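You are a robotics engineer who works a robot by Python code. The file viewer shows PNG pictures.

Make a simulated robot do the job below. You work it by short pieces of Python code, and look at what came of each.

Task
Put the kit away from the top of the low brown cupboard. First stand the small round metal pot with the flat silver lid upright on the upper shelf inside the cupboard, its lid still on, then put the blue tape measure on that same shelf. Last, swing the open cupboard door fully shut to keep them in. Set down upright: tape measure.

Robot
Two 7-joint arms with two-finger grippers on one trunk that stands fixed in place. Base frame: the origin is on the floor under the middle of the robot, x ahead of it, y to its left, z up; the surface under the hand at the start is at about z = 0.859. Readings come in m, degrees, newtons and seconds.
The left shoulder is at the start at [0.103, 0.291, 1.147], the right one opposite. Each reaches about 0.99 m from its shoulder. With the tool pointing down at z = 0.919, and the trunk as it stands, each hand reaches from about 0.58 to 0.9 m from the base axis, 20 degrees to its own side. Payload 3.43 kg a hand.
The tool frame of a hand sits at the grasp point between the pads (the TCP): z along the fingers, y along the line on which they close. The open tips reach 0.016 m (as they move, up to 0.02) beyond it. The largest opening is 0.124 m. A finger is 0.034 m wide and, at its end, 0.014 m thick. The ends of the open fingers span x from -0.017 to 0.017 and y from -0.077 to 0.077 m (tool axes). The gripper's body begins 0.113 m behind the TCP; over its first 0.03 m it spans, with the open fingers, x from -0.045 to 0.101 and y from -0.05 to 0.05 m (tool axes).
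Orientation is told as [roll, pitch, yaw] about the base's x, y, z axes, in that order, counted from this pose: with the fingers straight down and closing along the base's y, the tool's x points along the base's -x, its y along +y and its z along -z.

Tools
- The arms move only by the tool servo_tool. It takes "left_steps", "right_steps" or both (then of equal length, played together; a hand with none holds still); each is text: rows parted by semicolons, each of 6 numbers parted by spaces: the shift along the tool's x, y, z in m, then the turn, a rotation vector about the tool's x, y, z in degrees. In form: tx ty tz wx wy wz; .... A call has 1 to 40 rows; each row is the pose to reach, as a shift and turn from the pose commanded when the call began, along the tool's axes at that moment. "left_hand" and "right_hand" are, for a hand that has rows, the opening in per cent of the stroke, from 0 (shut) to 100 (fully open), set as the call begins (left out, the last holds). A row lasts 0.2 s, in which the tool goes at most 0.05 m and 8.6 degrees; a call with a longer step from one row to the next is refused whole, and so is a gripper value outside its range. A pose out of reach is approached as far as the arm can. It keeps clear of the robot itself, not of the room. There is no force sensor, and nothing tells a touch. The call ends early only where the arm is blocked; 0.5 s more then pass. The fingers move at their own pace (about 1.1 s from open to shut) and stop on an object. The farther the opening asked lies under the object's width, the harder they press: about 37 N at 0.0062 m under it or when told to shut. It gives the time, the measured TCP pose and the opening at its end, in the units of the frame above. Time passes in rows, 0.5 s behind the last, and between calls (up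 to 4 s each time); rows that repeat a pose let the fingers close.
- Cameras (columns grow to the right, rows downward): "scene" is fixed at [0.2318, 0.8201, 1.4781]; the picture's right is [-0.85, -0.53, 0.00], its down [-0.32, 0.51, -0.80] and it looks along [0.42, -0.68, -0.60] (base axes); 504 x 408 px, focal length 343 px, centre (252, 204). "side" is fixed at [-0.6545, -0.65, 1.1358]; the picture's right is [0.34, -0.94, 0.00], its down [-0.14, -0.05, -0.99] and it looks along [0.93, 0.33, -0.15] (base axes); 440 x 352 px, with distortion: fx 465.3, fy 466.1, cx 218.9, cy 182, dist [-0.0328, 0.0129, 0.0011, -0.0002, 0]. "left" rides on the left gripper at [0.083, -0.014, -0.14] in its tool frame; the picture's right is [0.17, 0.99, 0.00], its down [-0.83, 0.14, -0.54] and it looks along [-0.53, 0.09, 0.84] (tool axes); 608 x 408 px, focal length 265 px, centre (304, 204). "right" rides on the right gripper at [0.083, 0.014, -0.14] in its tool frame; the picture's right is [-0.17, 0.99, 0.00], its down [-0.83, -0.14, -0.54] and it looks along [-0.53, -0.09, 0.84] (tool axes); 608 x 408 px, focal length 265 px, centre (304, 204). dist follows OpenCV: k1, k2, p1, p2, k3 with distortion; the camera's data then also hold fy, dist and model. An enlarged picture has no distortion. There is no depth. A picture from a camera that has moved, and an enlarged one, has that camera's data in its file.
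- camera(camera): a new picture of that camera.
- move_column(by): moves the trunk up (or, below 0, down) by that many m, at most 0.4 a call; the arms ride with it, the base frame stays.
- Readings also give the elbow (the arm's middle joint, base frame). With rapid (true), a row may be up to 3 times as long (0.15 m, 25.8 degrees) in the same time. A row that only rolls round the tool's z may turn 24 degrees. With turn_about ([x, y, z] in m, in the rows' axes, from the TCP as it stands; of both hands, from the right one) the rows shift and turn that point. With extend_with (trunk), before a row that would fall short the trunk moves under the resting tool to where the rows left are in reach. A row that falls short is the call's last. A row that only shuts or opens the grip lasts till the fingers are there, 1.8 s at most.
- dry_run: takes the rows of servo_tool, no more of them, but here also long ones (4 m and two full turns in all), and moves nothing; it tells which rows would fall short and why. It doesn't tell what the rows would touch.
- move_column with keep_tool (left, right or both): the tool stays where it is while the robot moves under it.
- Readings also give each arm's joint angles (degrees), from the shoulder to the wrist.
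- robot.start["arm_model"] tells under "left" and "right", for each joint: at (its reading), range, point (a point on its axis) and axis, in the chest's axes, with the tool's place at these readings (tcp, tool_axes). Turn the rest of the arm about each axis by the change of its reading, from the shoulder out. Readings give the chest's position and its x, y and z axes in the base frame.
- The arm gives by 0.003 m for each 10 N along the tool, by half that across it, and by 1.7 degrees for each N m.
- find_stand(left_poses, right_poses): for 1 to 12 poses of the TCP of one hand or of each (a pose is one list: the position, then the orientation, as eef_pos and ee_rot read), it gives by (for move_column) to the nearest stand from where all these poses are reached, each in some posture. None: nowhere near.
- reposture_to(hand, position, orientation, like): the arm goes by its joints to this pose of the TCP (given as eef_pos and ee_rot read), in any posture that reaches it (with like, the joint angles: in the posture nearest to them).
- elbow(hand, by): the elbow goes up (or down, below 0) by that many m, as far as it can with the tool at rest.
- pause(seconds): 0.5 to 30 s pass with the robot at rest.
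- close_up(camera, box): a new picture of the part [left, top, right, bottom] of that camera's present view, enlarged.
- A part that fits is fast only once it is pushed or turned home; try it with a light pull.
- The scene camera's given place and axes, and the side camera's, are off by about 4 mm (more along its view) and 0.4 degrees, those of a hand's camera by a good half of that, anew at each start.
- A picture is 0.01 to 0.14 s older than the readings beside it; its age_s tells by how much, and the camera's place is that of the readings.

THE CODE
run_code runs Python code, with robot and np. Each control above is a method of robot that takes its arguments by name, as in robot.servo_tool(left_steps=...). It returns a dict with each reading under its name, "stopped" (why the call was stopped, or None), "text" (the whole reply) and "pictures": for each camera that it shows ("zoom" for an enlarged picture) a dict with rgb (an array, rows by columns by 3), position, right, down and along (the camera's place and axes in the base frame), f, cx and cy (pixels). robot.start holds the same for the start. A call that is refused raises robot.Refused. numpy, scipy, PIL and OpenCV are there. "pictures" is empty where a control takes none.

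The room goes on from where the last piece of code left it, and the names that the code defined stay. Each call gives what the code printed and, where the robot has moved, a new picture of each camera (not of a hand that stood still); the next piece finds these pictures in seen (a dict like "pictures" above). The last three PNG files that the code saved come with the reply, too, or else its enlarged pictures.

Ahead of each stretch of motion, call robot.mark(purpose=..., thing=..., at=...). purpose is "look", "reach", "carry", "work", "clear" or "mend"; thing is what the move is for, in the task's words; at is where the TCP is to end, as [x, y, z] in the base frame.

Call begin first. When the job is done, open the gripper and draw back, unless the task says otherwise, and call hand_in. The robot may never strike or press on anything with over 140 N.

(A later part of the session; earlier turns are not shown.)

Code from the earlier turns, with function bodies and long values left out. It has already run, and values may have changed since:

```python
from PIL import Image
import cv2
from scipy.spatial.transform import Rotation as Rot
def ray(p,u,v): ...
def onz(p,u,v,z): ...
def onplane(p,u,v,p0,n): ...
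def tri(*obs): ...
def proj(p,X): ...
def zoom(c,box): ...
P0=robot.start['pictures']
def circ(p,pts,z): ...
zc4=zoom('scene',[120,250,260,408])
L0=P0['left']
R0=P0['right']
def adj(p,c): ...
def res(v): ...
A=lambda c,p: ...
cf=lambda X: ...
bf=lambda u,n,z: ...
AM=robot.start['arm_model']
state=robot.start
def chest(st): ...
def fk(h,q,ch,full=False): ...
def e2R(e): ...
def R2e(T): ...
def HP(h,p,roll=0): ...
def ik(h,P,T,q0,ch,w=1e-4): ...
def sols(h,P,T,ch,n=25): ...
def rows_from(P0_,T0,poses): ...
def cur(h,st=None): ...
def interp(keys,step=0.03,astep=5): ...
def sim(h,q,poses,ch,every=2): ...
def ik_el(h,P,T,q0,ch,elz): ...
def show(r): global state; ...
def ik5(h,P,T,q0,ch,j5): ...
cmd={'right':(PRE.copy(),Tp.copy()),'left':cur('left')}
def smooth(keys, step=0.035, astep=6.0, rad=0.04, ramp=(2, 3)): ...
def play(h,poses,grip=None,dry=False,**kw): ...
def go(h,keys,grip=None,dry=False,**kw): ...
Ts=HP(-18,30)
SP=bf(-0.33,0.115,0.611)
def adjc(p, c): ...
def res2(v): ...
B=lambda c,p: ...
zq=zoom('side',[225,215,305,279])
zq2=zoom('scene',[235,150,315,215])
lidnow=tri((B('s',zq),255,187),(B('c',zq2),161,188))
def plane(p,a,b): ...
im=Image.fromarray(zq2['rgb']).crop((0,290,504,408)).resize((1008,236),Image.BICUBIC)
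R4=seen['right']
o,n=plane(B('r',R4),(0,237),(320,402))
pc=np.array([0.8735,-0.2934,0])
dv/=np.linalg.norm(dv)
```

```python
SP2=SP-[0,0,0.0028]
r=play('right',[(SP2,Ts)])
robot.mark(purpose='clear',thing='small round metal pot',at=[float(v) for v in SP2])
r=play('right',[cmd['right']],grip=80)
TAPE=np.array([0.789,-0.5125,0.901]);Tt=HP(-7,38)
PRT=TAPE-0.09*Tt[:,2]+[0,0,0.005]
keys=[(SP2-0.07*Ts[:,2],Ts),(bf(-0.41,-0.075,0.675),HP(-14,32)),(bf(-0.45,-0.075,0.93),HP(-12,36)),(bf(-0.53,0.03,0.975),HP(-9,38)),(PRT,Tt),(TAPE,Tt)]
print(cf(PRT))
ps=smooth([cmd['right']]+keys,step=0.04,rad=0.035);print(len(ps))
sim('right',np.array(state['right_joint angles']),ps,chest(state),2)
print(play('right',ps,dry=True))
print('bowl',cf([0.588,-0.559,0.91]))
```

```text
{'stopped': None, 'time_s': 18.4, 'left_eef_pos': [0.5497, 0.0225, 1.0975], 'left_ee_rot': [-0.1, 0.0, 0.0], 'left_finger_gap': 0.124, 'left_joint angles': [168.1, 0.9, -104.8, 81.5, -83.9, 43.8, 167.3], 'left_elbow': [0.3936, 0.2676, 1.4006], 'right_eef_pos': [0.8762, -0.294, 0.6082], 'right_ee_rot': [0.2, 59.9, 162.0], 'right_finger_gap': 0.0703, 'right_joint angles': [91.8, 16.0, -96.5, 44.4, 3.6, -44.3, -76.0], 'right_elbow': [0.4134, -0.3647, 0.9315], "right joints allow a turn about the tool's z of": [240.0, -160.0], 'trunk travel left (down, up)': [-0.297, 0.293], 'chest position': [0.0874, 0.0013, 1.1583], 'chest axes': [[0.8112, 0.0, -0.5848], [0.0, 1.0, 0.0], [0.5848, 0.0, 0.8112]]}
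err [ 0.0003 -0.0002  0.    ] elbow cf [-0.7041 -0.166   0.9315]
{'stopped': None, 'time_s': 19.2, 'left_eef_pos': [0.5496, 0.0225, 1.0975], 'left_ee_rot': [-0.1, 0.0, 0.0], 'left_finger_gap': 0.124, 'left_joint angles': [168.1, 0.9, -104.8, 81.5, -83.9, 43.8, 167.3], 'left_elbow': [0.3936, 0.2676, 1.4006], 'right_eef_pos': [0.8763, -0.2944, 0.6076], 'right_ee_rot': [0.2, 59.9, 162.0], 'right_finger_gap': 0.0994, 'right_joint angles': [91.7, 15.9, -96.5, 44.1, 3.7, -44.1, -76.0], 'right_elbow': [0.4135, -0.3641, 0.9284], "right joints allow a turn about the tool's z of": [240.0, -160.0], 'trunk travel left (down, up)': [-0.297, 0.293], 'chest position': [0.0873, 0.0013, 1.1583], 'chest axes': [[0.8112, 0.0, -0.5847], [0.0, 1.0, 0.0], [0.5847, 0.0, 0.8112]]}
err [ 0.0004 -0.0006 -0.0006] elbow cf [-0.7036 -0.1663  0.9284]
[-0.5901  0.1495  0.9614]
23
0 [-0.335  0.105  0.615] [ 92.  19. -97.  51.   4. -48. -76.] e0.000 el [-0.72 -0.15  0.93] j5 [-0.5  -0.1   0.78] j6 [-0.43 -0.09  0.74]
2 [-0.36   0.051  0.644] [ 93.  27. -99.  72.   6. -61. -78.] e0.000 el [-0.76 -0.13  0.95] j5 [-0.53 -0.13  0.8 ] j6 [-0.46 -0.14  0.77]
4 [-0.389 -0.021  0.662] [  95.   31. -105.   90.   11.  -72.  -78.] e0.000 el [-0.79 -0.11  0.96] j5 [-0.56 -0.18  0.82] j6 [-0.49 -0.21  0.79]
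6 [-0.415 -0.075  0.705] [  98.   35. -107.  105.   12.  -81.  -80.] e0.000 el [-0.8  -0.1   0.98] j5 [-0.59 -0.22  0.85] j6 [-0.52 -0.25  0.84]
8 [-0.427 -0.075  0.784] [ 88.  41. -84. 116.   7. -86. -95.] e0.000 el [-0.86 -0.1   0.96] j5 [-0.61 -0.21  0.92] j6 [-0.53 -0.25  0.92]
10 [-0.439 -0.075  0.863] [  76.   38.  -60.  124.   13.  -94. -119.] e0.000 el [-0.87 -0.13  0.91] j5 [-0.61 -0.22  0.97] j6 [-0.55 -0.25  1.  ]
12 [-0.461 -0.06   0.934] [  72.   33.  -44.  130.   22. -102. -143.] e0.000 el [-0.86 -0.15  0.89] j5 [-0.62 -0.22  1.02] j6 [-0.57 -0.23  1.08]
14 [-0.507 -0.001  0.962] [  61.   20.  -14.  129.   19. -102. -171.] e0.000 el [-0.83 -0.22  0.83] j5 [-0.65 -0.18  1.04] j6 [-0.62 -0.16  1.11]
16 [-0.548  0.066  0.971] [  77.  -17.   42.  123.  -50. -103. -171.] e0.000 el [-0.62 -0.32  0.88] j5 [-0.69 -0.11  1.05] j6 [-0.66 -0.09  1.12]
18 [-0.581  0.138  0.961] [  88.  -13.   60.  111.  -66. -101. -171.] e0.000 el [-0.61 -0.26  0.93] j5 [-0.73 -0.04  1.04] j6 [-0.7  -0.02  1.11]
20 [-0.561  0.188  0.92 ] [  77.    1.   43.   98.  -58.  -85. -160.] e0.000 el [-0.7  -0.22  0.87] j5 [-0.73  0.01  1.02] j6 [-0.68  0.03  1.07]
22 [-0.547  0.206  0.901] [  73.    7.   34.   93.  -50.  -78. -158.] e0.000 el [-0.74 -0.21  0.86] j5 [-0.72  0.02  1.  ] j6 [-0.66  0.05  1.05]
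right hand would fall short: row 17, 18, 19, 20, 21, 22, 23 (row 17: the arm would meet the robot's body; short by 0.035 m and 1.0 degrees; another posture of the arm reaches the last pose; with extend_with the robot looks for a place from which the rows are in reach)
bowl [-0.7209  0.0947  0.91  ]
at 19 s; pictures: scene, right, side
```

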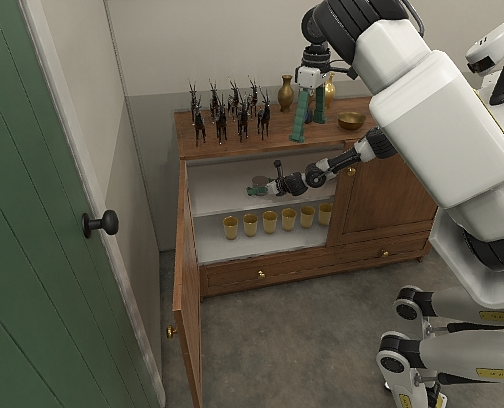

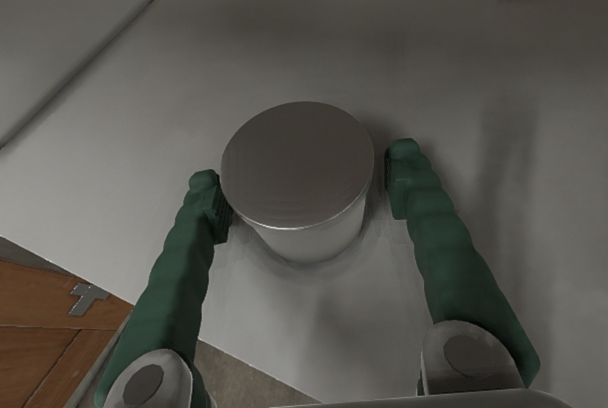

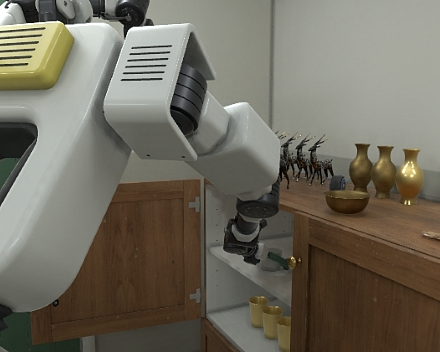

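```python
CH=chest(state)
def trace(h,P,T,q,ch,n=60,step=6):
    rg=np.array(AM[h]['range']);out=[]
    def f(q):
        p,t=fk(h,q,ch);return np.r_[(p-P)*10,Rot.from_matrix(t@T.T).as_rotvec()*3]
    def J(q):
        f0=f(q);return np.array([(f(q+np.eye(7)[i]*.01)-f0)/.01 for i in range(7)]).T
    for sg in(1,-1):
        x=q.copy();prev=None;o=[]
        for i in range(n):
            v=np.linalg.svd(J(x))[2][-1]
            v=v*sg*np.sign(v[2]) if prev is None else v*np.sign(v@prev)
            prev=v;x=x+step*v
            for k in range(3):x=x-np.linalg.pinv(J(x))@f(x)
            if (x<rg[:,0]).any() or (x>rg[:,1]).any():break
            o.append(x.copy())
        out=(o[::-1]+[q]) if sg==1 else out+o
    return out
for pit in(25,32,40):
  for q0_ in([75,45,-13,90,-58,-51,-97],[73,7,34,93,-50,-78,-158]):
    q,e=ik('right',TAPE,HP(-7,pit),q0_,CH);print('pitch',pit,round(e,3))
    tr=trace('right',TAPE,HP(-7,pit),q,CH,n=25)
    for x in tr[::6]+[tr[-1]]:
        pts=fk('right',x,CH,True)[2];print('   ',np.round(x),'el',np.round(cf(pts[3]),2),'j5',np.round(cf(pts[4]),2))
```

```text
pitch 25 0.0
    [  65.    5.   33.   99.  -37.  -61. -168.] el [-0.76 -0.25  0.83] j5 [-0.73 -0.01  0.96]
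    [  59.   23.   17.   98.  -39.  -54. -143.] el [-0.86 -0.21  0.84] j5 [-0.75  0.    0.98]
    [  59.   41.   -2.   99.  -33.  -47. -121.] el [-0.95 -0.16  0.89] j5 [-0.76  0.01  1.  ]
    [  67.   57.  -26.   99.  -26.  -41. -103.] el [-1.   -0.12  0.97] j5 [-0.76  0.01  1.02]
    [ 83.  66. -53. 100. -19. -38. -91.] el [-1.01 -0.1   1.04] j5 [-0.76  0.01  1.03]
    [104.  69. -81. 100. -14. -37. -83.] el [-1.01 -0.08  1.09] j5 [-0.75  0.01  1.04]
    [ 125.   68. -108.  100.  -10.  -36.  -75.] el [-1.   -0.08  1.13] j5 [-0.75  0.01  1.04]
    [ 138.   66. -127.  100.   -6.  -35.  -70.] el [-0.98 -0.07  1.17] j5 [-0.75  0.01  1.05]
pitch 25 0.0
    [  65.    5.   34.   99.  -37.  -62. -169.] el [-0.76 -0.26  0.83] j5 [-0.73 -0.01  0.96]
    [  60.   22.   18.   98.  -39.  -54. -144.] el [-0.86 -0.21  0.84] j5 [-0.75  0.    0.98]
    [  59.   41.   -2.   99.  -34.  -47. -122.] el [-0.95 -0.16  0.89] j5 [-0.76  0.01  1.  ]
    [  66.   57.  -25.   99.  -26.  -41. -104.] el [-1.   -0.12  0.97] j5 [-0.76  0.01  1.02]
    [ 83.  66. -52. 100. -19. -38. -92.] el [-1.01 -0.1   1.04] j5 [-0.76  0.01  1.03]
    [ 89.  67. -61. 100. -18. -38. -89.] el [-1.01 -0.09  1.06] j5 [-0.76  0.01  1.03]
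pitch 32 0.0
    [  70.    4.   35.   97.  -39.  -72. -170.] el [-0.73 -0.24  0.84] j5 [-0.72  0.    0.98]
    [  66.   17.   24.   95.  -51.  -65. -143.] el [-0.81 -0.2   0.85] j5 [-0.74  0.02  1.  ]
    [  65.   34.    6.   95.  -52.  -55. -119.] el [-0.9  -0.16  0.89] j5 [-0.75  0.03  1.03]
    [  69.   51.  -16.   96.  -45.  -45. -101.] el [-0.96 -0.12  0.96] j5 [-0.75  0.03  1.05]
    [ 83.  62. -43.  97. -38. -39. -87.] el [-0.99 -0.09  1.03] j5 [-0.74  0.03  1.07]
    [102.  67. -70.  97. -32. -35. -78.] el [-0.99 -0.08  1.08] j5 [-0.74  0.03  1.07]
    [123.  67. -98.  98. -26. -33. -71.] el [-0.99 -0.07  1.13] j5 [-0.74  0.03  1.08]
    [ 142.   64. -126.   98.  -19.  -30.  -62.] el [-0.97 -0.07  1.18] j5 [-0.73  0.02  1.08]
    [ 142.   64. -126.   98.  -19.  -30.  -62.] el [-0.97 -0.07  1.18] j5 [-0.73  0.02  1.08]
pitch 32 0.0
    [  70.    4.   35.   97.  -40.  -72. -169.] el [-0.74 -0.24  0.84] j5 [-0.72  0.    0.98]
    [  66.   18.   23.   95.  -51.  -64. -141.] el [-0.81 -0.2   0.85] j5 [-0.75  0.02  1.  ]
    [  65.   35.    5.   95.  -51.  -54. -118.] el [-0.9  -0.15  0.89] j5 [-0.75  0.03  1.03]
    [  70.   52.  -18.   96.  -45.  -45. -100.] el [-0.96 -0.12  0.96] j5 [-0.75  0.03  1.05]
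    [ 84.  62. -44.  97. -37. -39. -87.] el [-0.99 -0.09  1.03] j5 [-0.74  0.03  1.07]
    [ 93.  65. -58.  97. -34. -37. -82.] el [-0.99 -0.09  1.06] j5 [-0.74  0.03  1.07]
pitch 40 0.0
    [  75.    4.   35.   93.  -39.  -82. -171.] el [-0.72 -0.22  0.87] j5 [-0.71  0.02  1.01]
    [  75.   11.   32.   90.  -61.  -78. -144.] el [-0.75 -0.19  0.87] j5 [-0.73  0.04  1.02]
    [  74.   25.   17.   88.  -71.  -67. -119.] el [-0.82 -0.15  0.89] j5 [-0.74  0.06  1.05]
    [  75.   41.   -4.   89.  -67.  -53. -100.] el [-0.9  -0.12  0.94] j5 [-0.74  0.06  1.08]
    [ 83.  54. -29.  91. -58. -42. -86.] el [-0.95 -0.09  1.01] j5 [-0.73  0.05  1.1 ]
    [ 99.  62. -57.  92. -50. -34. -76.] el [-0.97 -0.07  1.07] j5 [-0.72  0.05  1.11]
    [118.  64. -85.  93. -43. -29. -68.] el [-0.97 -0.07  1.12] j5 [-0.72  0.04  1.11]
    [ 137.   63. -112.   94.  -36.  -25.  -60.] el [-0.96 -0.07  1.18] j5 [-0.71  0.04  1.12]
    [ 146.   60. -126.   94.  -31.  -23.  -56.] el [-0.95 -0.07  1.2 ] j5 [-0.71  0.04  1.12]
pitch 40 0.0
    [  75.    4.   35.   94.  -39.  -82. -171.] el [-0.72 -0.22  0.87] j5 [-0.71  0.02  1.01]
    [  75.   11.   32.   90.  -61.  -78. -145.] el [-0.75 -0.19  0.87] j5 [-0.73  0.04  1.02]
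    [  74.   24.   18.   88.  -71.  -67. -119.] el [-0.82 -0.15  0.89] j5 [-0.74  0.06  1.05]
    [  75.   40.   -4.   89.  -67.  -53. -101.] el [-0.9  -0.12  0.94] j5 [-0.74  0.06  1.08]
    [ 83.  54. -29.  91. -59. -42. -87.] el [-0.95 -0.09  1.01] j5 [-0.73  0.05  1.1 ]
    [ 93.  60. -47.  92. -53. -36. -79.] el [-0.96 -0.08  1.05] j5 [-0.72  0.05  1.11]
at 19 s; pictures: none, as the robot has not moved
```

```python
def fkJ(h,q,ch):
    m=AM[h];Rm=np.eye(3);t=np.zeros(3);pts=[];ax=[]
    for i in range(7):
        a=np.array(m['axis'][i]);a/=np.linalg.norm(a);p=np.array(m['point'][i])
        pts.append(Rm@p+t);ax.append(Rm@a)
        Ri=cv2.Rodrigues(a*np.radians(q[i]-m['at'][i]))[0]
        t=Rm@(p-Ri@p)+t;Rm=Rm@Ri
    c,Cm=ch;P=Cm@(Rm@np.array(m['tcp'])+t)+c;T=Cm@Rm@np.array(m['tool_axes']).T
    pts=np.array(pts)@Cm.T+c;ax=np.array(ax)@Cm.T
    return P,T,pts,np.r_[np.cross(ax,P-pts).T,ax.T]
def fsim(h,q,poses,ch):
    q=np.array(q,float);Q=[];PTS=[]
    for P,T in poses:
        for k in range(3):
            p,t,pts,J=fkJ(h,q,ch)
            q=q+np.degrees(np.linalg.pinv(J)@np.r_[P-p,Rot.from_matrix(T@t.T).as_rotvec()])
        Q.append(q);PTS.append(pts)
    return np.array(Q),np.array(PTS)
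Tt=HP(-7,35);PRT=TAPE-0.08*Tt[:,2]+[0,0,0.005]
qn=np.array(state['right_joint angles']);rg=np.array(AM['right']['range'])
import itertools
resu=[]
for u1,h1,p1,h2,p2,n2 in itertools.product((-0.38,-0.46),(-14,-26),(20,32),(-10,-22,-34),(15,25,35),(0.04,)):
    keys=[(SP2-0.07*Ts[:,2],Ts),(bf(-0.40,-0.075,0.675),HP(-18,30)),(bf(u1,-0.075,0.92),HP(h1,p1)),(bf(-0.53,n2,0.96),HP(h2,p2)),(PRT,Tt),(TAPE,Tt)]
    Q,PTS=fsim('right',qn,interp([cmd['right']]+keys,0.03,5),CH)
    mar=np.minimum(Q-rg[:,0],rg[:,1]-Q).min(0)
    resu.append((min(mar[1]-20,mar[3],mar[4],mar[5],mar[6]),(u1,h1,p1,h2,p2,n2),np.round(mar),np.round(Q[-1])))
resu.sort(key=lambda a:-a[0])
for a in resu[:12]:print(a)
```

```text
(np.float64(14.192177594270362), (-0.38, -14, 32, -10, 15, 0.04), array([47., 43., 34., 14., 39., 16., 53.]), array([118.,  67., -89.,  96., -33., -32., -70.]))
(np.float64(14.043036633355342), (-0.38, -14, 20, -10, 15, 0.04), array([  4.,  43., -20.,  14.,  54.,  19.,  80.]), array([ 153.,   58., -142.,   97.,  -19.,  -26.,  -53.]))
(np.float64(11.983786931427659), (-0.46, -14, 32, -10, 15, 0.04), array([61., 43., 34., 12., 35., 15., 50.]), array([106.,  66., -72.,  96., -37., -34., -75.]))
(np.float64(11.80511216302375), (-0.46, -14, 20, -10, 15, 0.04), array([ -8.,  43., -26.,  12.,  66.,  17.,  89.]), array([ 162.,   47., -163.,   98.,   -8.,  -24.,  -42.]))
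(np.float64(5.963369448207359), (-0.38, -26, 20, -10, 15, 0.04), array([ -3.,  43., -24.,  14.,  60.,   6.,  82.]), array([ 158.,   53., -152.,   97.,  -14.,  -25.,  -48.]))
(np.float64(5.503639741949996), (-0.38, -26, 32, -10, 15, 0.04), array([22., 43., -1., 14., 46.,  6., 64.]), array([ 140.,   64., -120.,   97.,  -26.,  -28.,  -61.]))
(np.float64(2.949401227508943), (-0.46, -26, 20, -10, 15, 0.04), array([ -7.,  43., -26.,  13.,  66.,   3.,  88.]), array([ 162.,   48., -160.,   98.,   -9.,  -24.,  -44.]))
(np.float64(2.6316400730971736), (-0.46, -26, 32, -10, 15, 0.04), array([25., 43.,  5., 13., 45.,  3., 64.]), array([ 137.,   64., -116.,   97.,  -27.,  -29.,  -63.]))
(np.float64(-8.699613767737642), (-0.46, -14, 20, -22, 15, 0.04), array([41., 11., 27., 13., -3., 17., 11.]), array([  69.,   19.,   23.,   93.,  -58.,  -67., -135.]))
(np.float64(-8.896454299556567), (-0.46, -26, 20, -22, 15, 0.04), array([44., 11., 33., 15., -8.,  3., 12.]), array([  68.,   24.,   17.,   93.,  -59.,  -63., -128.]))
(np.float64(-11.44404270865563), (-0.38, -14, 20, -22, 15, 0.04), array([ 46.,  11.,  34.,  15., -11.,  16.,  13.]), array([  68.,   25.,   17.,   93.,  -59.,  -63., -127.]))
(np.float64(-14.73782937802224), (-0.38, -26, 20, -22, 15, 0.04), array([ 47.,  10.,  34.,  15., -15.,   6.,  13.]), array([  68.,   25.,   16.,   93.,  -59.,  -63., -126.]))
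at 19 s; pictures: none, as the robot has not moved
```

```python
resu=[]
for u1,h1,p1,h2,p2,u2 in itertools.product((-0.40,-0.45),(-14,-4),(26,33),(-8,-2,4),(18,24,30),(-0.53,-0.58)):
    keys=[(SP2-0.07*Ts[:,2],Ts),(bf(-0.40,-0.075,0.675),HP(-16,30)),(bf(u1,-0.07,0.91),HP(h1,p1)),(bf(u2,0.06,0.945),HP(h2,p2)),(PRT,HP(-7,32)),(TAPE,Tt)]
    Q,PTS=fsim('right',qn,interp([cmd['right']]+keys,0.03,5),CH)
    mar=np.minimum(Q-rg[:,0],rg[:,1]-Q).min(0)
    ok=min(mar[1]-20,mar[0],mar[2],mar[3],mar[4],mar[5],mar[6])
    if ok>10:resu.append((round(np.linalg.norm(np.diff(Q,axis=0),axis=1).sum()),(u1,h1,p1,h2,p2,u2),np.round(mar),np.round(Q[-1])))
resu.sort(key=lambda a:a[0]);print(len(resu))
for a in resu[:14]:print(a)
```

```text
17
(295, (-0.4, -4, 26, -8, 18, -0.53), array([66., 43., 33., 17., 27., 31., 54.]), array([ 76.,  54., -24.,  94., -50., -43., -93.]))
(304, (-0.4, -14, 26, -8, 18, -0.53), array([68., 43., 33., 17., 27., 19., 54.]), array([ 76.,  55., -25.,  95., -49., -43., -92.]))
(313, (-0.4, -4, 26, -2, 18, -0.53), array([66., 43., 33., 17., 21., 31., 49.]), array([ 72.,  49., -15.,  94., -53., -46., -98.]))
(316, (-0.4, -14, 26, -8, 18, -0.58), array([68., 43., 33., 13., 31., 19., 57.]), array([ 80.,  58., -32.,  95., -47., -41., -89.]))
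(317, (-0.4, -4, 26, -8, 18, -0.58), array([66., 43., 33., 13., 27., 31., 53.]), array([ 76.,  54., -25.,  94., -49., -43., -92.]))
(327, (-0.4, -14, 26, -2, 18, -0.53), array([68., 43., 33., 17., 20., 19., 47.]), array([ 72.,  49., -14.,  94., -53., -47., -98.]))
(332, (-0.4, -4, 26, 4, 18, -0.53), array([66., 43., 33., 17., 15., 31., 46.]), array([  70.,   44.,   -7.,   94.,  -55.,  -50., -104.]))
(338, (-0.4, -4, 26, -2, 18, -0.58), array([66., 43., 33., 14., 20., 31., 48.]), array([ 72.,  49., -14.,  94., -53., -47., -99.]))
(341, (-0.45, -14, 26, -8, 18, -0.53), array([65., 43., 33., 14., 19., 19., 46.]), array([ 72.,  48., -13.,  94., -53., -47., -99.]))
(344, (-0.45, -14, 26, -8, 18, -0.58), array([65., 43., 33., 12., 27., 19., 53.]), array([ 76.,  54., -24.,  94., -49., -43., -93.]))
(349, (-0.4, -14, 26, 4, 18, -0.53), array([68., 43., 33., 17., 13., 19., 42.]), array([  69.,   42.,   -5.,   94.,  -56.,  -51., -105.]))
(351, (-0.4, -14, 26, -2, 18, -0.58), array([68., 43., 33., 13., 21., 19., 49.]), array([ 73.,  50., -16.,  94., -52., -46., -98.]))
(355, (-0.4, -4, 26, 4, 18, -0.58), array([66., 43., 33., 14., 13., 31., 45.]), array([  69.,   43.,   -5.,   94.,  -56.,  -51., -105.]))
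(367, (-0.45, -14, 26, -2, 18, -0.53), array([65., 43., 33., 14., 11., 19., 39.]), array([  69.,   41.,   -2.,   93.,  -56.,  -52., -107.]))
at 19 s; pictures: none, as the robot has not moved
```

```python
print('bowl',circ(B('r',R0),[(226,196),(240,168),(266,160),(295,172),(304,195),(295,217),(266,228),(238,217)],0.911))
p,t=SP+[0,0,-0.001],Ts
for u,v in[(262,288),(296,286),(324,270)]:
    print([np.round(t.T@(onplane(B('c',zq2),u,v,p+y*t[:,1],t[:,1])-p),3) for y in(-0.025,0.025)])
print('tool y',t[:,1])
Tt=HP(-7,35);PRT=TAPE-0.08*Tt[:,2]+[0,0,0.005]
keysA=[(SP2-0.07*Ts[:,2],Ts),(bf(-0.395,-0.075,0.675),HP(-15,30)),(bf(-0.40,-0.075,0.92),HP(-6,25)),(bf(-0.53,0.06,0.95),HP(-8,18)),(PRT,HP(-7,31))]
psA=smooth([cmd['right']]+keysA,step=0.04,rad=0.03);print(len(psA))
TS=bf(-0.47,0.115,0.901-0.2815);Tts=HP(-22,35)
keysB=[(TAPE,Tt),(TAPE+[-0.01,0,0.04],Tt),(bf(-0.50,0.05,0.95),HP(-8,24)),(bf(-0.41,-0.085,0.94),HP(-8,26)),(bf(-0.44,-0.085,0.665),HP(-16,33)),(TS+[0,0,0.02],Tts),(TS,Tts)]
allp=psA+interp([psA[-1]]+keysB,0.035,5)
Q,PTS=fsim('right',qn,allp,CH)
for i in range(0,len(allp),2):print(i,np.round(cf(allp[i][0]),3),np.round(Q[i]),[np.round(cf(PTS[i][j]),2) for j in(3,4,5)])
print(play('right',psA+keysB,dry=True))
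```

```text
bowl (array([ 0.595 , -0.5572]), np.float64(0.060364477085254394))
[array([-0.037, -0.025, -0.14 ]), array([-0.056,  0.025, -0.072])]
[array([-0.037, -0.025, -0.176]), array([-0.055,  0.025, -0.11 ])]
[array([-0.027, -0.025, -0.208]), array([-0.045,  0.025, -0.145])]
tool y [-0.309  -0.9511  0.    ]
21
0 [-0.335  0.105  0.615] [ 92.  19. -97.  51.   4. -48. -76.] [array([-0.72, -0.15,  0.93]), array([-0.5 , -0.1 ,  0.78]), array([-0.43, -0.09,  0.74])]
2 [-0.359  0.05   0.645] [ 93.  27. -99.  72.   7. -61. -78.] [array([-0.76, -0.13,  0.95]), array([-0.53, -0.13,  0.8 ]), array([-0.45, -0.14,  0.77])]
4 [-0.381 -0.024  0.663] [  95.   29. -106.   88.   13.  -73.  -79.] [array([-0.77, -0.11,  0.96]), array([-0.55, -0.19,  0.81]), array([-0.48, -0.21,  0.79])]
6 [-0.396 -0.075  0.71 ] [ 101.   31. -113.  102.   18.  -82.  -80.] [array([-0.77, -0.1 ,  0.99]), array([-0.57, -0.22,  0.85]), array([-0.5 , -0.26,  0.83])]
8 [-0.397 -0.075  0.79 ] [ 104.   37. -107.  113.   15.  -84.  -86.] [array([-0.8 , -0.08,  1.02]), array([-0.59, -0.21,  0.91]), array([-0.52, -0.26,  0.9 ])]
10 [-0.399 -0.075  0.87 ] [ 98.  42. -89. 121.  12. -86. -98.] [array([-0.84, -0.08,  1.  ]), array([-0.6 , -0.21,  0.97]), array([-0.53, -0.25,  0.98])]
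12 [-0.427 -0.047  0.926] [  87.   47.  -70.  126.   13.  -83. -115.] [array([-0.89, -0.09,  0.98]), array([-0.64, -0.2 ,  1.  ]), array([-0.57, -0.22,  1.02])]
14 [-0.482  0.01   0.939] [  66.   50.  -42.  128.    8.  -74. -124.] [array([-0.96, -0.14,  0.93]), array([-0.69, -0.16,  0.99]), array([-0.62, -0.17,  1.02])]
16 [-0.534  0.069  0.95 ] [  52.   48.  -12.  126.  -23.  -64. -110.] [array([-1.  , -0.17,  0.9 ]), array([-0.75, -0.11,  1.02]), array([-0.67, -0.12,  1.03])]
18 [-0.571  0.128  0.951] [ 60.  48.   0. 116. -60. -55. -90.] [array([-0.98, -0.14,  0.92]), array([-0.78, -0.04,  1.09]), array([-0.7 , -0.05,  1.06])]
20 [-0.587  0.154  0.952] [ 64.  50.   1. 110. -67. -50. -88.] [array([-0.98, -0.13,  0.94]), array([-0.79, -0.01,  1.11]), array([-0.71, -0.01,  1.08])]
22 [-0.56   0.188  0.918] [ 68.  46.  -4.  99. -59. -50. -99.] [array([-0.94, -0.13,  0.93]), array([-0.76,  0.03,  1.07]), array([-0.68,  0.03,  1.05])]
24 [-0.551  0.202  0.921] [  72.   44.   -6.   95.  -60.  -51. -100.] [array([-0.93, -0.12,  0.94]), array([-0.75,  0.04,  1.08]), array([-0.67,  0.04,  1.06])]
26 [-0.543  0.169  0.943] [ 71.  44.  -5. 103. -65. -54. -93.] [array([-0.92, -0.12,  0.94]), array([-0.74,  0.01,  1.1 ]), array([-0.67,  0.  ,  1.08])]
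28 [-0.522  0.109  0.946] [ 66.  41.  -6. 114. -63. -62. -89.] [array([-0.92, -0.14,  0.91]), array([-0.73, -0.05,  1.08]), array([-0.65, -0.06,  1.06])]
30 [-0.5   0.05  0.95] [ 63.  40. -12. 124. -51. -71. -92.] [array([-0.93, -0.15,  0.89]), array([-0.71, -0.11,  1.06]), array([-0.63, -0.13,  1.05])]
32 [-0.464 -0.004  0.946] [ 64.  27. -12. 126. -63. -82. -89.] [array([-0.85, -0.19,  0.86]), array([-0.67, -0.14,  1.05]), array([-0.6 , -0.18,  1.05])]
34 [-0.428 -0.058  0.942] [ 65.  19. -17. 127. -63. -92. -89.] [array([-0.8 , -0.21,  0.84]), array([-0.62, -0.19,  1.05]), array([-0.56, -0.24,  1.05])]
36 [-0.414 -0.085  0.906] [ 68.  21. -29. 124. -66. -95. -74.] [array([-0.81, -0.2 ,  0.85]), array([-0.59, -0.21,  1.03]), array([-0.54, -0.26,  1.02])]
38 [-0.421 -0.085  0.837] [ 77.  30. -50. 119. -72. -93. -46.] [array([-0.82, -0.15,  0.9 ]), array([-0.57, -0.21,  1.  ]), array([-0.54, -0.26,  0.95])]
40 [-0.429 -0.085  0.768] [ 91.  32. -78. 111. -76. -89. -18.] [array([-0.8 , -0.11,  0.96]), array([-0.54, -0.22,  0.96]), array([-0.54, -0.27,  0.89])]
42 [-0.436 -0.085  0.699] [ 106.   26. -108.  103.  -67.  -82.   -0.] [array([-0.74, -0.1 ,  1.01]), array([-0.52, -0.24,  0.9 ]), array([-0.54, -0.27,  0.83])]
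44 [-0.445 -0.052  0.661] [ 114.   22. -128.   97.  -51.  -72.    1.] [array([-0.7 , -0.1 ,  1.05]), array([-0.53, -0.22,  0.87]), array([-0.54, -0.23,  0.8 ])]
46 [-0.455  0.015  0.652] [ 120.   21. -140.   92.  -36.  -62.   -3.] [array([-0.7 , -0.1 ,  1.09]), array([-0.54, -0.16,  0.87]), array([-0.54, -0.17,  0.79])]
48 [-0.465  0.082  0.644] [ 122.   21. -147.   83.  -26.  -53.   -7.] [array([-0.7 , -0.09,  1.1 ]), array([-0.55, -0.1 ,  0.86]), array([-0.55, -0.1 ,  0.78])]
50 [-0.47   0.115  0.62 ] [ 119.   21. -149.   75.  -21.  -48.   -9.] [array([-0.7 , -0.1 ,  1.08]), array([-0.56, -0.08,  0.84]), array([-0.55, -0.07,  0.76])]
every row is in reach
at 19 s; pictures: scene, side
```

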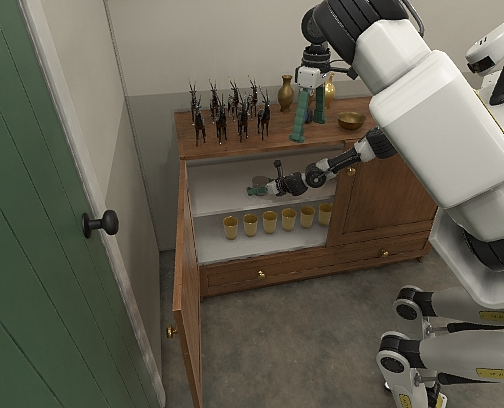

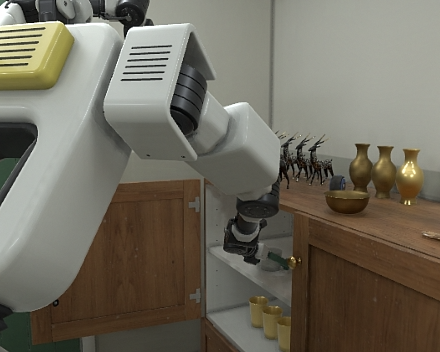

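```python
keysA=[(SP2-0.07*Ts[:,2],Ts),(bf(-0.395,-0.088,0.675),HP(-15,30)),(bf(-0.405,-0.088,0.925),HP(-6,25)),(bf(-0.53,0.06,0.95),HP(-8,18)),(PRT,HP(-7,31))]
psA=smooth([cmd['right']]+keysA,step=0.04,rad=0.03)
Q,PTS=fsim('right',qn,psA,CH);print(np.round(Q[-1]))
d=play('right',psA+[(TAPE,Tt)],dry=True);print(d);assert 'every row' in d
robot.mark(purpose='reach',thing='blue tape measure',at=[float(v) for v in TAPE])
r=play('right',psA)
```

```text
[ 65.  36.  14. 109. -78. -57. -96.]
every row is in reach
{'stopped': None, 'time_s': 24.3, 'left_eef_pos': [0.5496, 0.0224, 1.0975], 'left_ee_rot': [-0.1, 0.0, 0.0], 'left_finger_gap': 0.124, 'left_joint angles': [168.0, 1.0, -104.8, 81.5, -83.9, 43.7, 167.3], 'left_elbow': [0.3936, 0.2676, 1.4006], 'right_eef_pos': [0.7223, -0.5055, 0.9505], 'right_ee_rot': [-0.3, 59.2, 172.7], 'right_finger_gap': 0.0994, 'right_joint angles': [73.1, 67.2, -26.2, 111.8, -50.4, -42.7, -76.7], 'right_elbow': [0.2247, -0.6396, 1.0342], "right joints allow a turn about the tool's z of": [270.0, -100.0], 'trunk travel left (down, up)': [-0.297, 0.293], 'chest position': [0.0863, -0.0, 1.1587], 'chest axes': [[0.8116, 0.0, -0.5843], [0.0, 1.0, 0.0001], [0.5843, -0.0001, 0.8116]]}
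err [-0.0017 -0.001  -0.0014] elbow cf [-1.0326 -0.1086  1.0342]
at 24 s; pictures: scene, right, side
```

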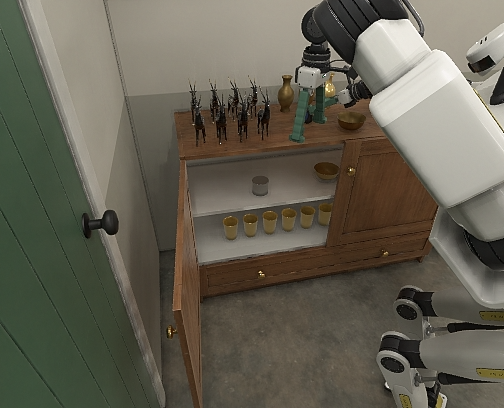

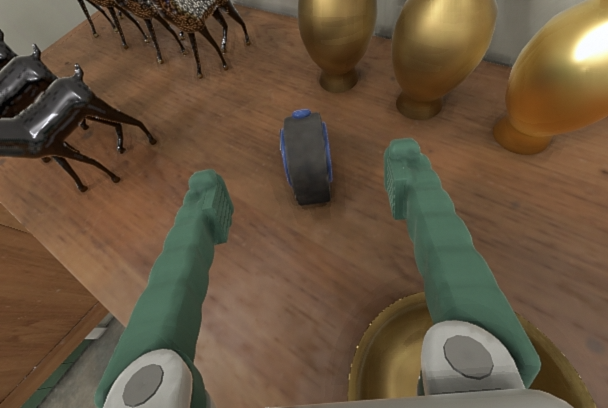

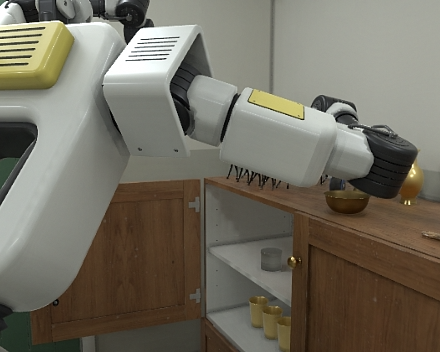

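```python
R5=seen['right'];zt=zoom('right',[225,100,390,212])
im=zt['rgb'].copy();q=B('r',zt)
ax=np.array([np.cos(np.radians(-7)),np.sin(np.radians(-7)),0]);lat=np.array([-ax[1],ax[0],0])
for sgn in(-1,1):
    pts=[proj(q,TAPE+sgn*0.0148*lat+0.034*(np.cos(a)*ax+np.sin(a)*np.array([0,0,1]))) for a in np.linspace(0,2*np.pi,40)]
    cv2.polylines(im,[np.int32(pts)],False,(255,255,0),1)
    cv2.circle(im,tuple(np.int32(proj(q,np.r_[(TAPE+sgn*0.0148*lat-0.033*ax)[:2],0.866]))),3,(255,0,0),-1)
Image.fromarray(im).save('a.png')
```

```text
at 24 s; pictures: a.png
```

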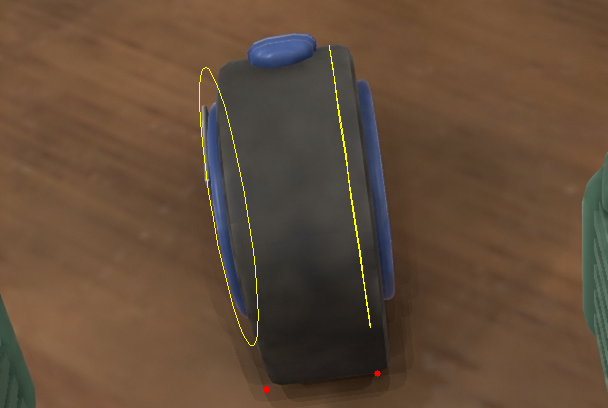

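```python
TAPE=np.array([0.789,-0.514,0.901]);Tt=HP(-8.5,35)
robot.mark(purpose='reach',thing='blue tape measure',at=[float(v) for v in TAPE])
r=go('right',[(TAPE,Tt)],grip=60,step=0.025,ramp=(1,3))
if r['stopped'] is None and np.linalg.norm(cur('right')[0]-TAPE)<0.004:
    r=play('right',[cmd['right']],grip=0)
```

```text
{'stopped': None, 'time_s': 26.0, 'left_eef_pos': [0.5498, 0.0225, 1.0975], 'left_ee_rot': [-0.1, 0.0, 0.0], 'left_finger_gap': 0.124, 'left_joint angles': [168.0, 1.0, -104.8, 81.5, -83.9, 43.7, 167.3], 'left_elbow': [0.3936, 0.2676, 1.4006], 'right_eef_pos': [0.7882, -0.5127, 0.9007], 'right_ee_rot': [0.2, 54.9, 171.7], 'right_finger_gap': 0.0743, 'right_joint angles': [79.6, 56.4, -31.2, 94.9, -47.9, -43.1, -88.3], 'right_elbow': [0.2797, -0.6021, 1.0006], "right joints allow a turn about the tool's z of": [360.0, -100.0], 'trunk travel left (down, up)': [-0.297, 0.293], 'chest position': [0.0864, 0.0002, 1.1587], 'chest axes': [[0.8115, 0.0, -0.5844], [0.0, 1.0, -0.0001], [0.5844, 0.0, 0.8115]]}
err [-0.0008  0.0013 -0.0003] elbow cf [-0.9673 -0.0955  1.0006]
{'stopped': None, 'time_s': 27.1, 'left_eef_pos': [0.5497, 0.0225, 1.0975], 'left_ee_rot': [-0.1, 0.0, 0.0], 'left_finger_gap': 0.124, 'left_joint angles': [168.0, 1.0, -104.8, 81.5, -83.9, 43.7, 167.3], 'left_elbow': [0.3936, 0.2676, 1.4006], 'right_eef_pos': [0.7873, -0.5128, 0.9017], 'right_ee_rot': [0.1, 54.9, 171.6], 'right_finger_gap': 0.0321, 'right_joint angles': [79.5, 56.5, -31.1, 95.0, -47.8, -43.1, -88.2], 'right_elbow': [0.2819, -0.6012, 1.0009], "right joints allow a turn about the tool's z of": [360.0, -100.0], 'trunk travel left (down, up)': [-0.297, 0.293], 'chest position': [0.0863, 0.0001, 1.1587], 'chest axes': [[0.8115, 0.0, -0.5843], [0.0, 1.0, 0.0], [0.5843, 0.0, 0.8115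]]}
err [-0.0017  0.0012  0.0007] elbow cf [-0.9651 -0.0946  1.0009]
at 27 s; pictures: scene, right, side
```

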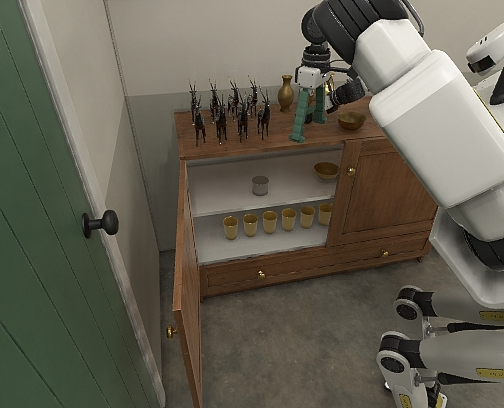

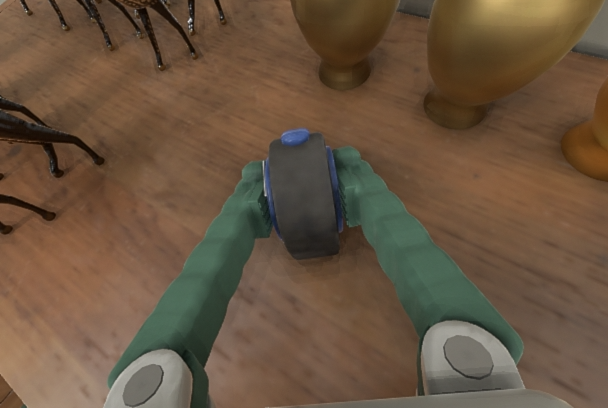

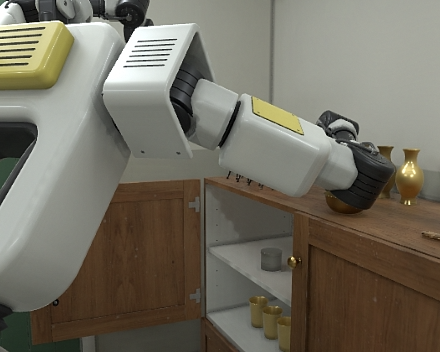

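```python
CH=chest(state);qn=np.array(state['right_joint angles']);ZG=cur('right')[0][2]
def edge_clear(pts):
    # least distance of elbow..wrist line to the top's front edge and to the shut door / knob
    S=np.r_[np.linspace(pts[3],pts[4],10),np.linspace(pts[4],pts[5],4)];C=np.array([cf(s) for s in S])
    d1=np.hypot(np.minimum(C[:,1],0),np.maximum(np.abs(C[:,2]-0.855)-0.01,0)).min()
    d2=np.linalg.norm(np.c_[np.maximum(C[:,0]+0.645,0),np.minimum(C[:,1]+0.02,0),np.maximum(C[:,2]-0.862,0)],axis=1).min()
    d3=np.linalg.norm(C-[-0.68,-0.045,0.735],axis=1).min()-0.02
    return min(d1,d2,d3)
TS=bf(-0.465,0.105,ZG-0.2815);resu=[]
for p2,h2,p1,h1,h3,hs in itertools.product((12,18,26),(-8,-18),(22,28,35),(-6,-16),(-8,-18),(-14,-24)):
    keys=[(TAPE+[-0.01,0,0.04],HP(-8.5,33)),(bf(-0.53,0.06,0.95),HP(h2,p2)),(bf(-0.41,-0.085,0.94),HP(h1,p1)),(bf(-0.43,-0.085,0.665),HP(h3,33)),(TS+[0,0,0.02],HP(hs,35)),(TS,HP(hs,35))]
    Q,PTS=fsim('right',qn,interp([cmd['right']]+keys,0.035,5),CH)
    mar=np.minimum(Q-rg[:,0],rg[:,1]-Q).min(0);cl=min(edge_clear(p) for p in PTS[::-2])
    ok=min(mar[1]-15,mar[0],mar[2],mar[3],mar[4],mar[5],mar[6])
    if ok>8:resu.append((round(cl,3),round(np.linalg.norm(np.diff(Q,axis=0),axis=1).sum()),(p2,h2,p1,h1,h3,hs),np.round(mar),np.round(Q[-1])))
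resu.sort(key=lambda a:-a[0]);print(len(resu))
for a in resu[:16]:print(*a)
print('pot placing had',edge_clear(fkJ('right',[91.8,16,-96.5,44.4,3.6,-44.3,-76],CH)[2]))
```

```text
46
0.075 355 (12, -8, 28, -6, -8, -24) [61. 55. 41. 15. 13. 19. 18.] [  69.   32.  -60.   75.   19.  -55. -114.]
0.073 368 (12, -8, 28, -6, -18, -24) [61. 51. 30. 15. 13. 19. 18.] [  70.   33.  -63.   75.   17.  -55. -111.]
0.073 302 (18, -8, 22, -6, -18, -24) [57. 54. 29. 15. 32. 25. 48.] [ 80.  36. -79.  76.   9. -57. -91.]
0.073 345 (18, -8, 22, -16, -8, -24) [46. 55. 23. 16. 32. 11. 48.] [ 79.  36. -78.  76.   9. -57. -92.]
0.071 295 (18, -8, 22, -6, -8, -24) [58. 58. 27. 15. 32. 25. 48.] [ 85.  37. -87.  76.   4. -58. -81.]
0.071 350 (18, -8, 22, -16, -18, -24) [46. 53. 23. 16. 32. 11. 48.] [  74.   35.  -70.   76.   14.  -56. -102.]
0.07 339 (18, -8, 28, -6, -8, -24) [55. 45. 15. 15. 32. 21. 66.] [ 110.   30. -126.   75.  -19.  -55.  -31.]
0.07 320 (18, -8, 28, -6, -18, -24) [59. 45. 21. 15. 32. 21. 66.] [ 109.   30. -126.   75.  -19.  -55.  -31.]
0.063 386 (12, -8, 35, -6, -8, -24) [65. 41. 22. 15. 32. 16. 37.] [  94.   37. -100.   76.   -4.  -58.  -64.]
0.063 247 (18, -18, 22, -6, -18, -24) [66. 54. 37. 15. 32. 25. 73.] [  95.   37. -101.   76.   -5.  -58.  -63.]
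0.063 246 (18, -18, 22, -16, -18, -24) [70. 54. 37. 17. 32. 13. 80.] [  94.   37. -100.   76.   -4.  -58.  -64.]
0.062 420 (18, -18, 35, -6, -8, -24) [64. 40. 22. 16. 32. 16. 38.] [  96.   36. -103.   76.   -6.  -58.  -61.]
0.061 360 (12, -8, 35, -6, -18, -24) [71. 41. 37. 15. 32. 16. 37.] [  97.   36. -106.   76.   -8.  -58.  -57.]
0.061 325 (18, -18, 28, -6, -18, -24) [70. 54. 37. 15. 32. 22. 53.] [  97.   36. -105.   76.   -8.  -58.  -58.]
0.061 292 (18, -18, 28, -16, -18, -24) [70. 54. 37. 17. 32. 12. 67.] [  97.   36. -105.   76.   -7.  -58.  -58.]
0.06 286 (18, -8, 28, -16, -8, -24) [59. 52. 18. 15. 32. 12. 65.] [ 103.   34. -115.   76.  -13.  -57.  -46.]
pot placing had 0.11236173271805591
at 27 s; pictures: none, as the robot has not moved
```

```python
TS=bf(-0.44,0.095,ZG-0.2815);resu=[]
for p2,h2,p1,h1,h3,hs in itertools.product((15,18,22),(-8,-16),(22,26),(-6,),(-12,-22),(-26,-34)):
    keys=[(TAPE+[-0.01,0,0.04],HP(-8.5,33)),(bf(-0.53,0.06,0.95),HP(h2,p2)),(bf(-0.40,-0.085,0.94),HP(h1,p1)),(bf(-0.41,-0.085,0.665),HP(h3,33)),(TS+[0,0,0.02],HP(hs,35)),(TS,HP(hs,35))]
    Q,PTS=fsim('right',qn,interp([cmd['right']]+keys,0.035,5),CH)
    mar=np.minimum(Q-rg[:,0],rg[:,1]-Q).min(0);cl=min(edge_clear(p) for p in PTS[::-2])
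    ok=min(mar[1]-15,mar[0],mar[2],mar[3],mar[4],mar[5],mar[6])
    if ok>8:resu.append((round(cl,3),round(np.linalg.norm(np.diff(Q,axis=0),axis=1).sum()),(p2,h2,p1,h1,h3,hs),np.round(mar),np.round(Q[-1])))
resu.sort(key=lambda a:-a[0]);print(len(resu))
for a in resu[:24]:print(*a)
```

```text
28
0.105 292 (15, -8, 26, -6, -12, -34) [70. 50. 39. 16. 32. 23. 36.] [ 78.  27. -74.  68.  16. -66. -97.]
0.105 301 (15, -8, 26, -6, -22, -34) [67. 50. 38. 16. 32. 23. 36.] [ 77.  27. -72.  68.  18. -66. -99.]
0.105 288 (18, -8, 22, -6, -12, -34) [60. 51. 33. 15. 32. 25. 48.] [ 80.  28. -76.  69.  12. -67. -91.]
0.105 294 (18, -8, 22, -6, -22, -34) [59. 50. 34. 15. 32. 24. 48.] [ 78.  27. -73.  68.  17. -66. -98.]
0.101 254 (18, -16, 22, -6, -22, -34) [65. 51. 40. 16. 32. 24. 67.] [ 83.  29. -80.  69.   6. -67. -83.]
0.099 255 (22, -16, 22, -6, -12, -34) [58. 44. 23. 17. 19. 23. 86.] [ 107.   21. -119.   65.  -39.  -56.  -14.]
0.096 259 (18, -16, 22, -6, -12, -34) [64. 52. 34. 16. 32. 25. 67.] [ 85.  29. -83.  69.   1. -67. -76.]
0.095 255 (22, -16, 22, -6, -12, -26) [55. 44. 15. 17. 19. 23. 86.] [ 113.   22. -132.   71.  -30.  -52.  -15.]
0.095 228 (22, -16, 22, -6, -22, -34) [64. 46. 34. 17. 21. 22. 86.] [ 104.   23. -113.   66.  -36.  -59.  -22.]
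0.093 279 (18, -16, 26, -6, -22, -34) [73. 51. 44. 16. 32. 24. 57.] [ 87.  29. -86.  69.  -4. -67. -70.]
0.093 238 (22, -8, 22, -6, -12, -34) [61. 48. 27. 16. 32. 24. 86.] [ 102.   25. -108.   66.  -32.  -61.  -29.]
0.092 241 (22, -16, 22, -6, -22, -26) [58. 46. 21. 17. 21. 22. 86.] [ 110.   24. -126.   71.  -27.  -54.  -23.]
0.091 287 (18, -8, 22, -6, -12, -26) [60. 55. 33. 15. 32. 25. 48.] [ 81.  32. -79.  73.   9. -60. -91.]
0.091 295 (18, -16, 26, -6, -12, -34) [68. 52. 32. 16. 32. 24. 57.] [ 88.  29. -87.  69.  -6. -67. -67.]
0.091 211 (22, -8, 22, -6, -22, -34) [70. 49. 44. 16. 32. 24. 86.] [  99.   26. -103.   67.  -27.  -63.  -37.]
0.09 292 (15, -8, 26, -6, -12, -26) [70. 55. 39. 16. 32. 23. 36.] [ 78.  32. -75.  73.  12. -60. -96.]
0.09 304 (15, -8, 26, -6, -22, -26) [67. 50. 38. 16. 32. 23. 36.] [ 77.  31. -73.  72.  14. -60. -99.]
0.09 297 (18, -8, 22, -6, -22, -26) [59. 50. 34. 15. 32. 24. 48.] [ 78.  31. -74.  73.  13. -60. -97.]
0.089 233 (22, -8, 22, -6, -12, -26) [60. 48. 26. 16. 32. 24. 86.] [ 107.   27. -121.   71.  -24.  -56.  -30.]
0.087 247 (18, -8, 26, -6, -22, -34) [75. 51. 46. 15. 32. 24. 65.] [ 92.  29. -92.  69. -14. -66. -56.]
0.087 254 (18, -16, 22, -6, -22, -26) [65. 51. 40. 16. 32. 24. 67.] [ 84.  33. -84.  73.   4. -61. -83.]
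0.086 271 (18, -8, 26, -6, -12, -34) [66. 51. 31. 15. 32. 24. 65.] [ 93.  28. -94.  68. -17. -66. -53.]
0.082 254 (18, -16, 22, -6, -12, -26) [64. 54. 34. 16. 32. 25. 67.] [ 87.  33. -89.  73.   0. -61. -76.]
0.081 219 (22, -8, 22, -6, -22, -26) [64. 49. 32. 16. 32. 24. 86.] [ 104.   29. -115.   72.  -21.  -57.  -37.]
at 27 s; pictures: none, as the robot has not moved
```

```python
R6=seen['right'];Tts=HP(-34,35)
keys=[(TAPE+[-0.01,0,0.04],HP(-8.5,33)),(bf(-0.53,0.06,0.95),HP(-12,18)),(bf(-0.40,-0.09,0.945),HP(-6,22)),(bf(-0.415,-0.09,0.66),HP(-20,33)),(TS+[0,0,0.015],Tts)]
ps=smooth([cmd['right']]+keys,step=0.035,rad=0.03);print(len(ps))
Q,PTS=fsim('right',qn,ps,CH);print(np.round(Q[-1]),min(edge_clear(p) for p in PTS),np.round(np.minimum(Q-rg[:,0],rg[:,1]-Q).min(0)))
d=play('right',ps+[(TS,Tts)],dry=True);print(d);assert 'every row' in d and min(edge_clear(p) for p in PTS)>0.08
robot.mark(purpose='carry',thing='blue tape measure',at=[float(v) for v in TS])
r=play('right',ps)
zq3=zoom('scene',[235,140,335,221])
```

```text
27
[ 81.  29. -76.  72.  10. -69. -90.] 0.10421843987019551 [61. 52. 35. 15. 34. 24. 54.]
every row is in reach
{'stopped': None, 'time_s': 33.1, 'left_eef_pos': [0.55, 0.0224, 1.0974], 'left_ee_rot': [-0.1, 0.0, 0.0], 'left_finger_gap': 0.124, 'left_joint angles': [167.9, 1.0, -104.7, 81.5, -83.9, 43.6, 167.3], 'left_elbow': [0.3962, 0.2661, 1.4003], 'right_eef_pos': [0.7841, -0.3576, 0.6333], 'right_ee_rot': [-0.3, 54.8, 146.0], 'right_finger_gap': 0.0321, 'right_joint angles': [83.4, 29.9, -79.1, 71.9, 3.5, -68.6, -82.1], 'right_elbow': [0.3665, -0.4569, 0.9147], "right joints allow a turn about the tool's z of": [260.0, -180.0], 'trunk travel left (down, up)': [-0.297, 0.293], 'chest position': [0.0867, -0.0, 1.1587], 'chest axes': [[0.8113, 0.0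, -0.5846], [0.0, 1.0, 0.0001], [0.5846, -0.0001, 0.8113]]}
err [-0.0006  0.0009 -0.0019] elbow cf [-0.8028 -0.135   0.9147]
at 33 s; pictures: scene, right, side, 052_zoom.png
```

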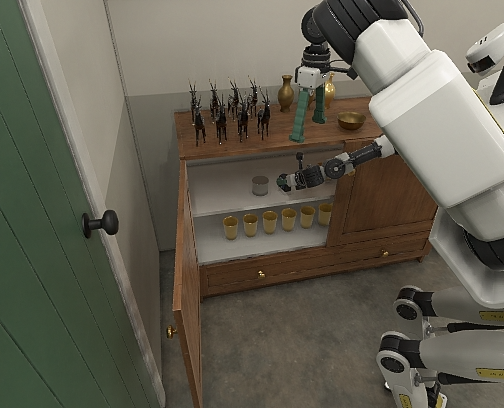

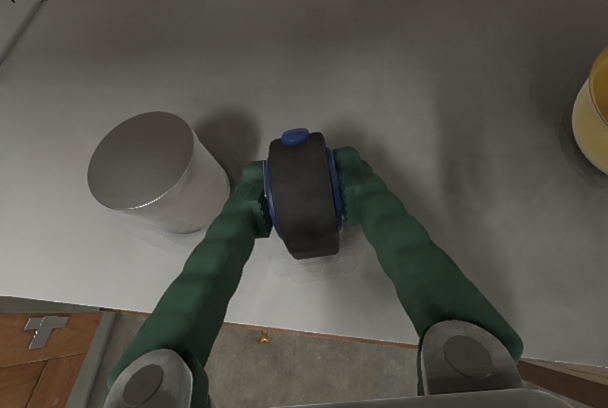

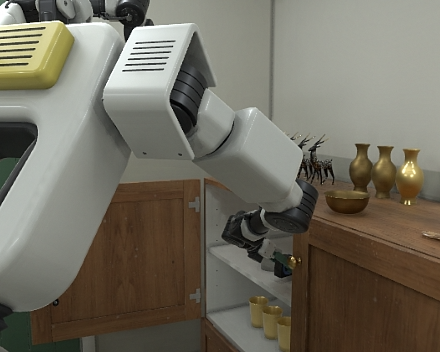

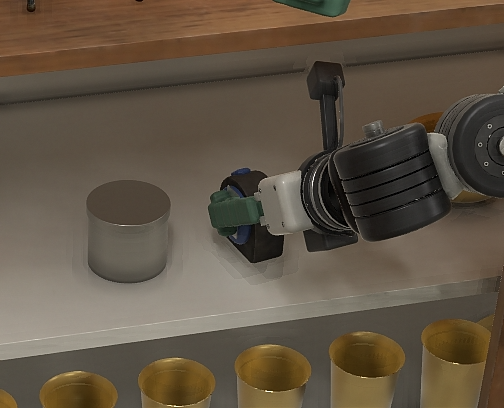

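```python
robot.mark(purpose='carry',thing='blue tape measure',at=[float(v) for v in TS])
r=go('right',[(TS-[0,0,0.0003],Tts)],step=0.008,ramp=(0,2))
zm=cur('right')[0][2];print('z',zm,'wanted',ZG-0.2817)
if zm<ZG-0.2817+0.0012:
    robot.mark(purpose='clear',thing='blue tape measure',at=[float(v) for v in TS])
    r=play('right',[cmd['right']],grip=52)
c0=B('c',P0['scene'])
print('wall foot',[cf(onz(c0,u,v,0)) for u,v in[(159,252),(160,330),(165,400)]],[cf(onz(B('c',zc4),u,v,0)) for u,v in[(173,10),(178,330),(186,400)]])
print('green door foot',[cf(onz(B('l',L0),u,v,0)) for u,v in[(452,107),(520,66),(578,30)]])
print('knob green',tri((c0,110,223),(B('l',L0),606,340)), cf(tri((c0,110,223),(B('l',L0),606,340))[0]))
print('left elbow',cf(state['left_elbow']),'shoulder',cf([0.103,0.291,1.147]))
```

```text
{'stopped': None, 'time_s': 34.1, 'left_eef_pos': [0.5496, 0.0225, 1.0976], 'left_ee_rot': [-0.1, 0.0, 0.0], 'left_finger_gap': 0.124, 'left_joint angles': [167.9, 1.0, -104.7, 81.5, -83.9, 43.6, 167.3], 'left_elbow': [0.3962, 0.2661, 1.4003], 'right_eef_pos': [0.7849, -0.3592, 0.6205], 'right_ee_rot': [-0.2, 55.0, 146.0], 'right_finger_gap': 0.0321, 'right_joint angles': [83.3, 28.8, -80.7, 69.2, 4.8, -67.1, -81.5], 'right_elbow': [0.3671, -0.4494, 0.9148], "right joints allow a turn about the tool's z of": [250.0, -180.0], 'trunk travel left (down, up)': [-0.297, 0.293], 'chest position': [0.0863, 0.0001, 1.1588], 'chest axes': [[0.8116, 0.0, -0.5843], [0.0, 1.0, 0.0], [0.5843, 0.0, 0.8116]]}
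err [ 0.0002 -0.0007  0.0006] elbow cf [-0.7971 -0.1399  0.9148]
z 0.6205 wanted 0.6199999999999999
{'stopped': None, 'time_s': 34.9, 'left_eef_pos': [0.5496, 0.0225, 1.0975], 'left_ee_rot': [-0.1, 0.0, 0.0], 'left_finger_gap': 0.124, 'left_joint angles': [167.9, 1.0, -104.7, 81.5, -83.9, 43.6, 167.3], 'left_elbow': [0.3962, 0.2661, 1.4003], 'right_eef_pos': [0.7854, -0.3595, 0.6194], 'right_ee_rot': [-0.2, 55.0, 146.1], 'right_finger_gap': 0.065, 'right_joint angles': [83.2, 28.7, -80.8, 69.0, 4.8, -67.0, -81.5], 'right_elbow': [0.3647, -0.4462, 0.9146], "right joints allow a turn about the tool's z of": [250.0, -180.0], 'trunk travel left (down, up)': [-0.297, 0.293], 'chest position': [0.0862, 0.0001, 1.1587], 'chest axes': [[0.8116, 0.0, -0.5843], [0.0, 1.0, 0.0], [0.5843, 0.0, 0.8116]]}
err [ 0.0007 -0.001  -0.0005] elbow cf [-0.7964 -0.1438  0.9146]
wall foot [array([0.1957, 0.4484, 0.    ]), array([ 0.2072, -0.0917,  0.    ]), array([ 0.1979, -0.4223,  0.    ])] [array([0.1938, 0.4316, 0.    ]), array([ 0.2091, -0.327 ,  0.    ]), array([ 0.2009, -0.4408,  0.    ])]
green door foot [array([ 0.216 , -0.7627,  0.    ]), array([ 0.2212, -1.0482,  0.    ]), array([ 0.2213, -1.2607,  0.    ])]
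knob green (array([0.7675, 0.5081, 1.0178]), [0.001, 0.001]) [ 0.1674 -0.5233  1.0178]
left elbow [-0.2653 -0.6195  1.4003] shoulder [-0.4526 -0.8464  1.147 ]
at 35 s; pictures: scene, right, side
```

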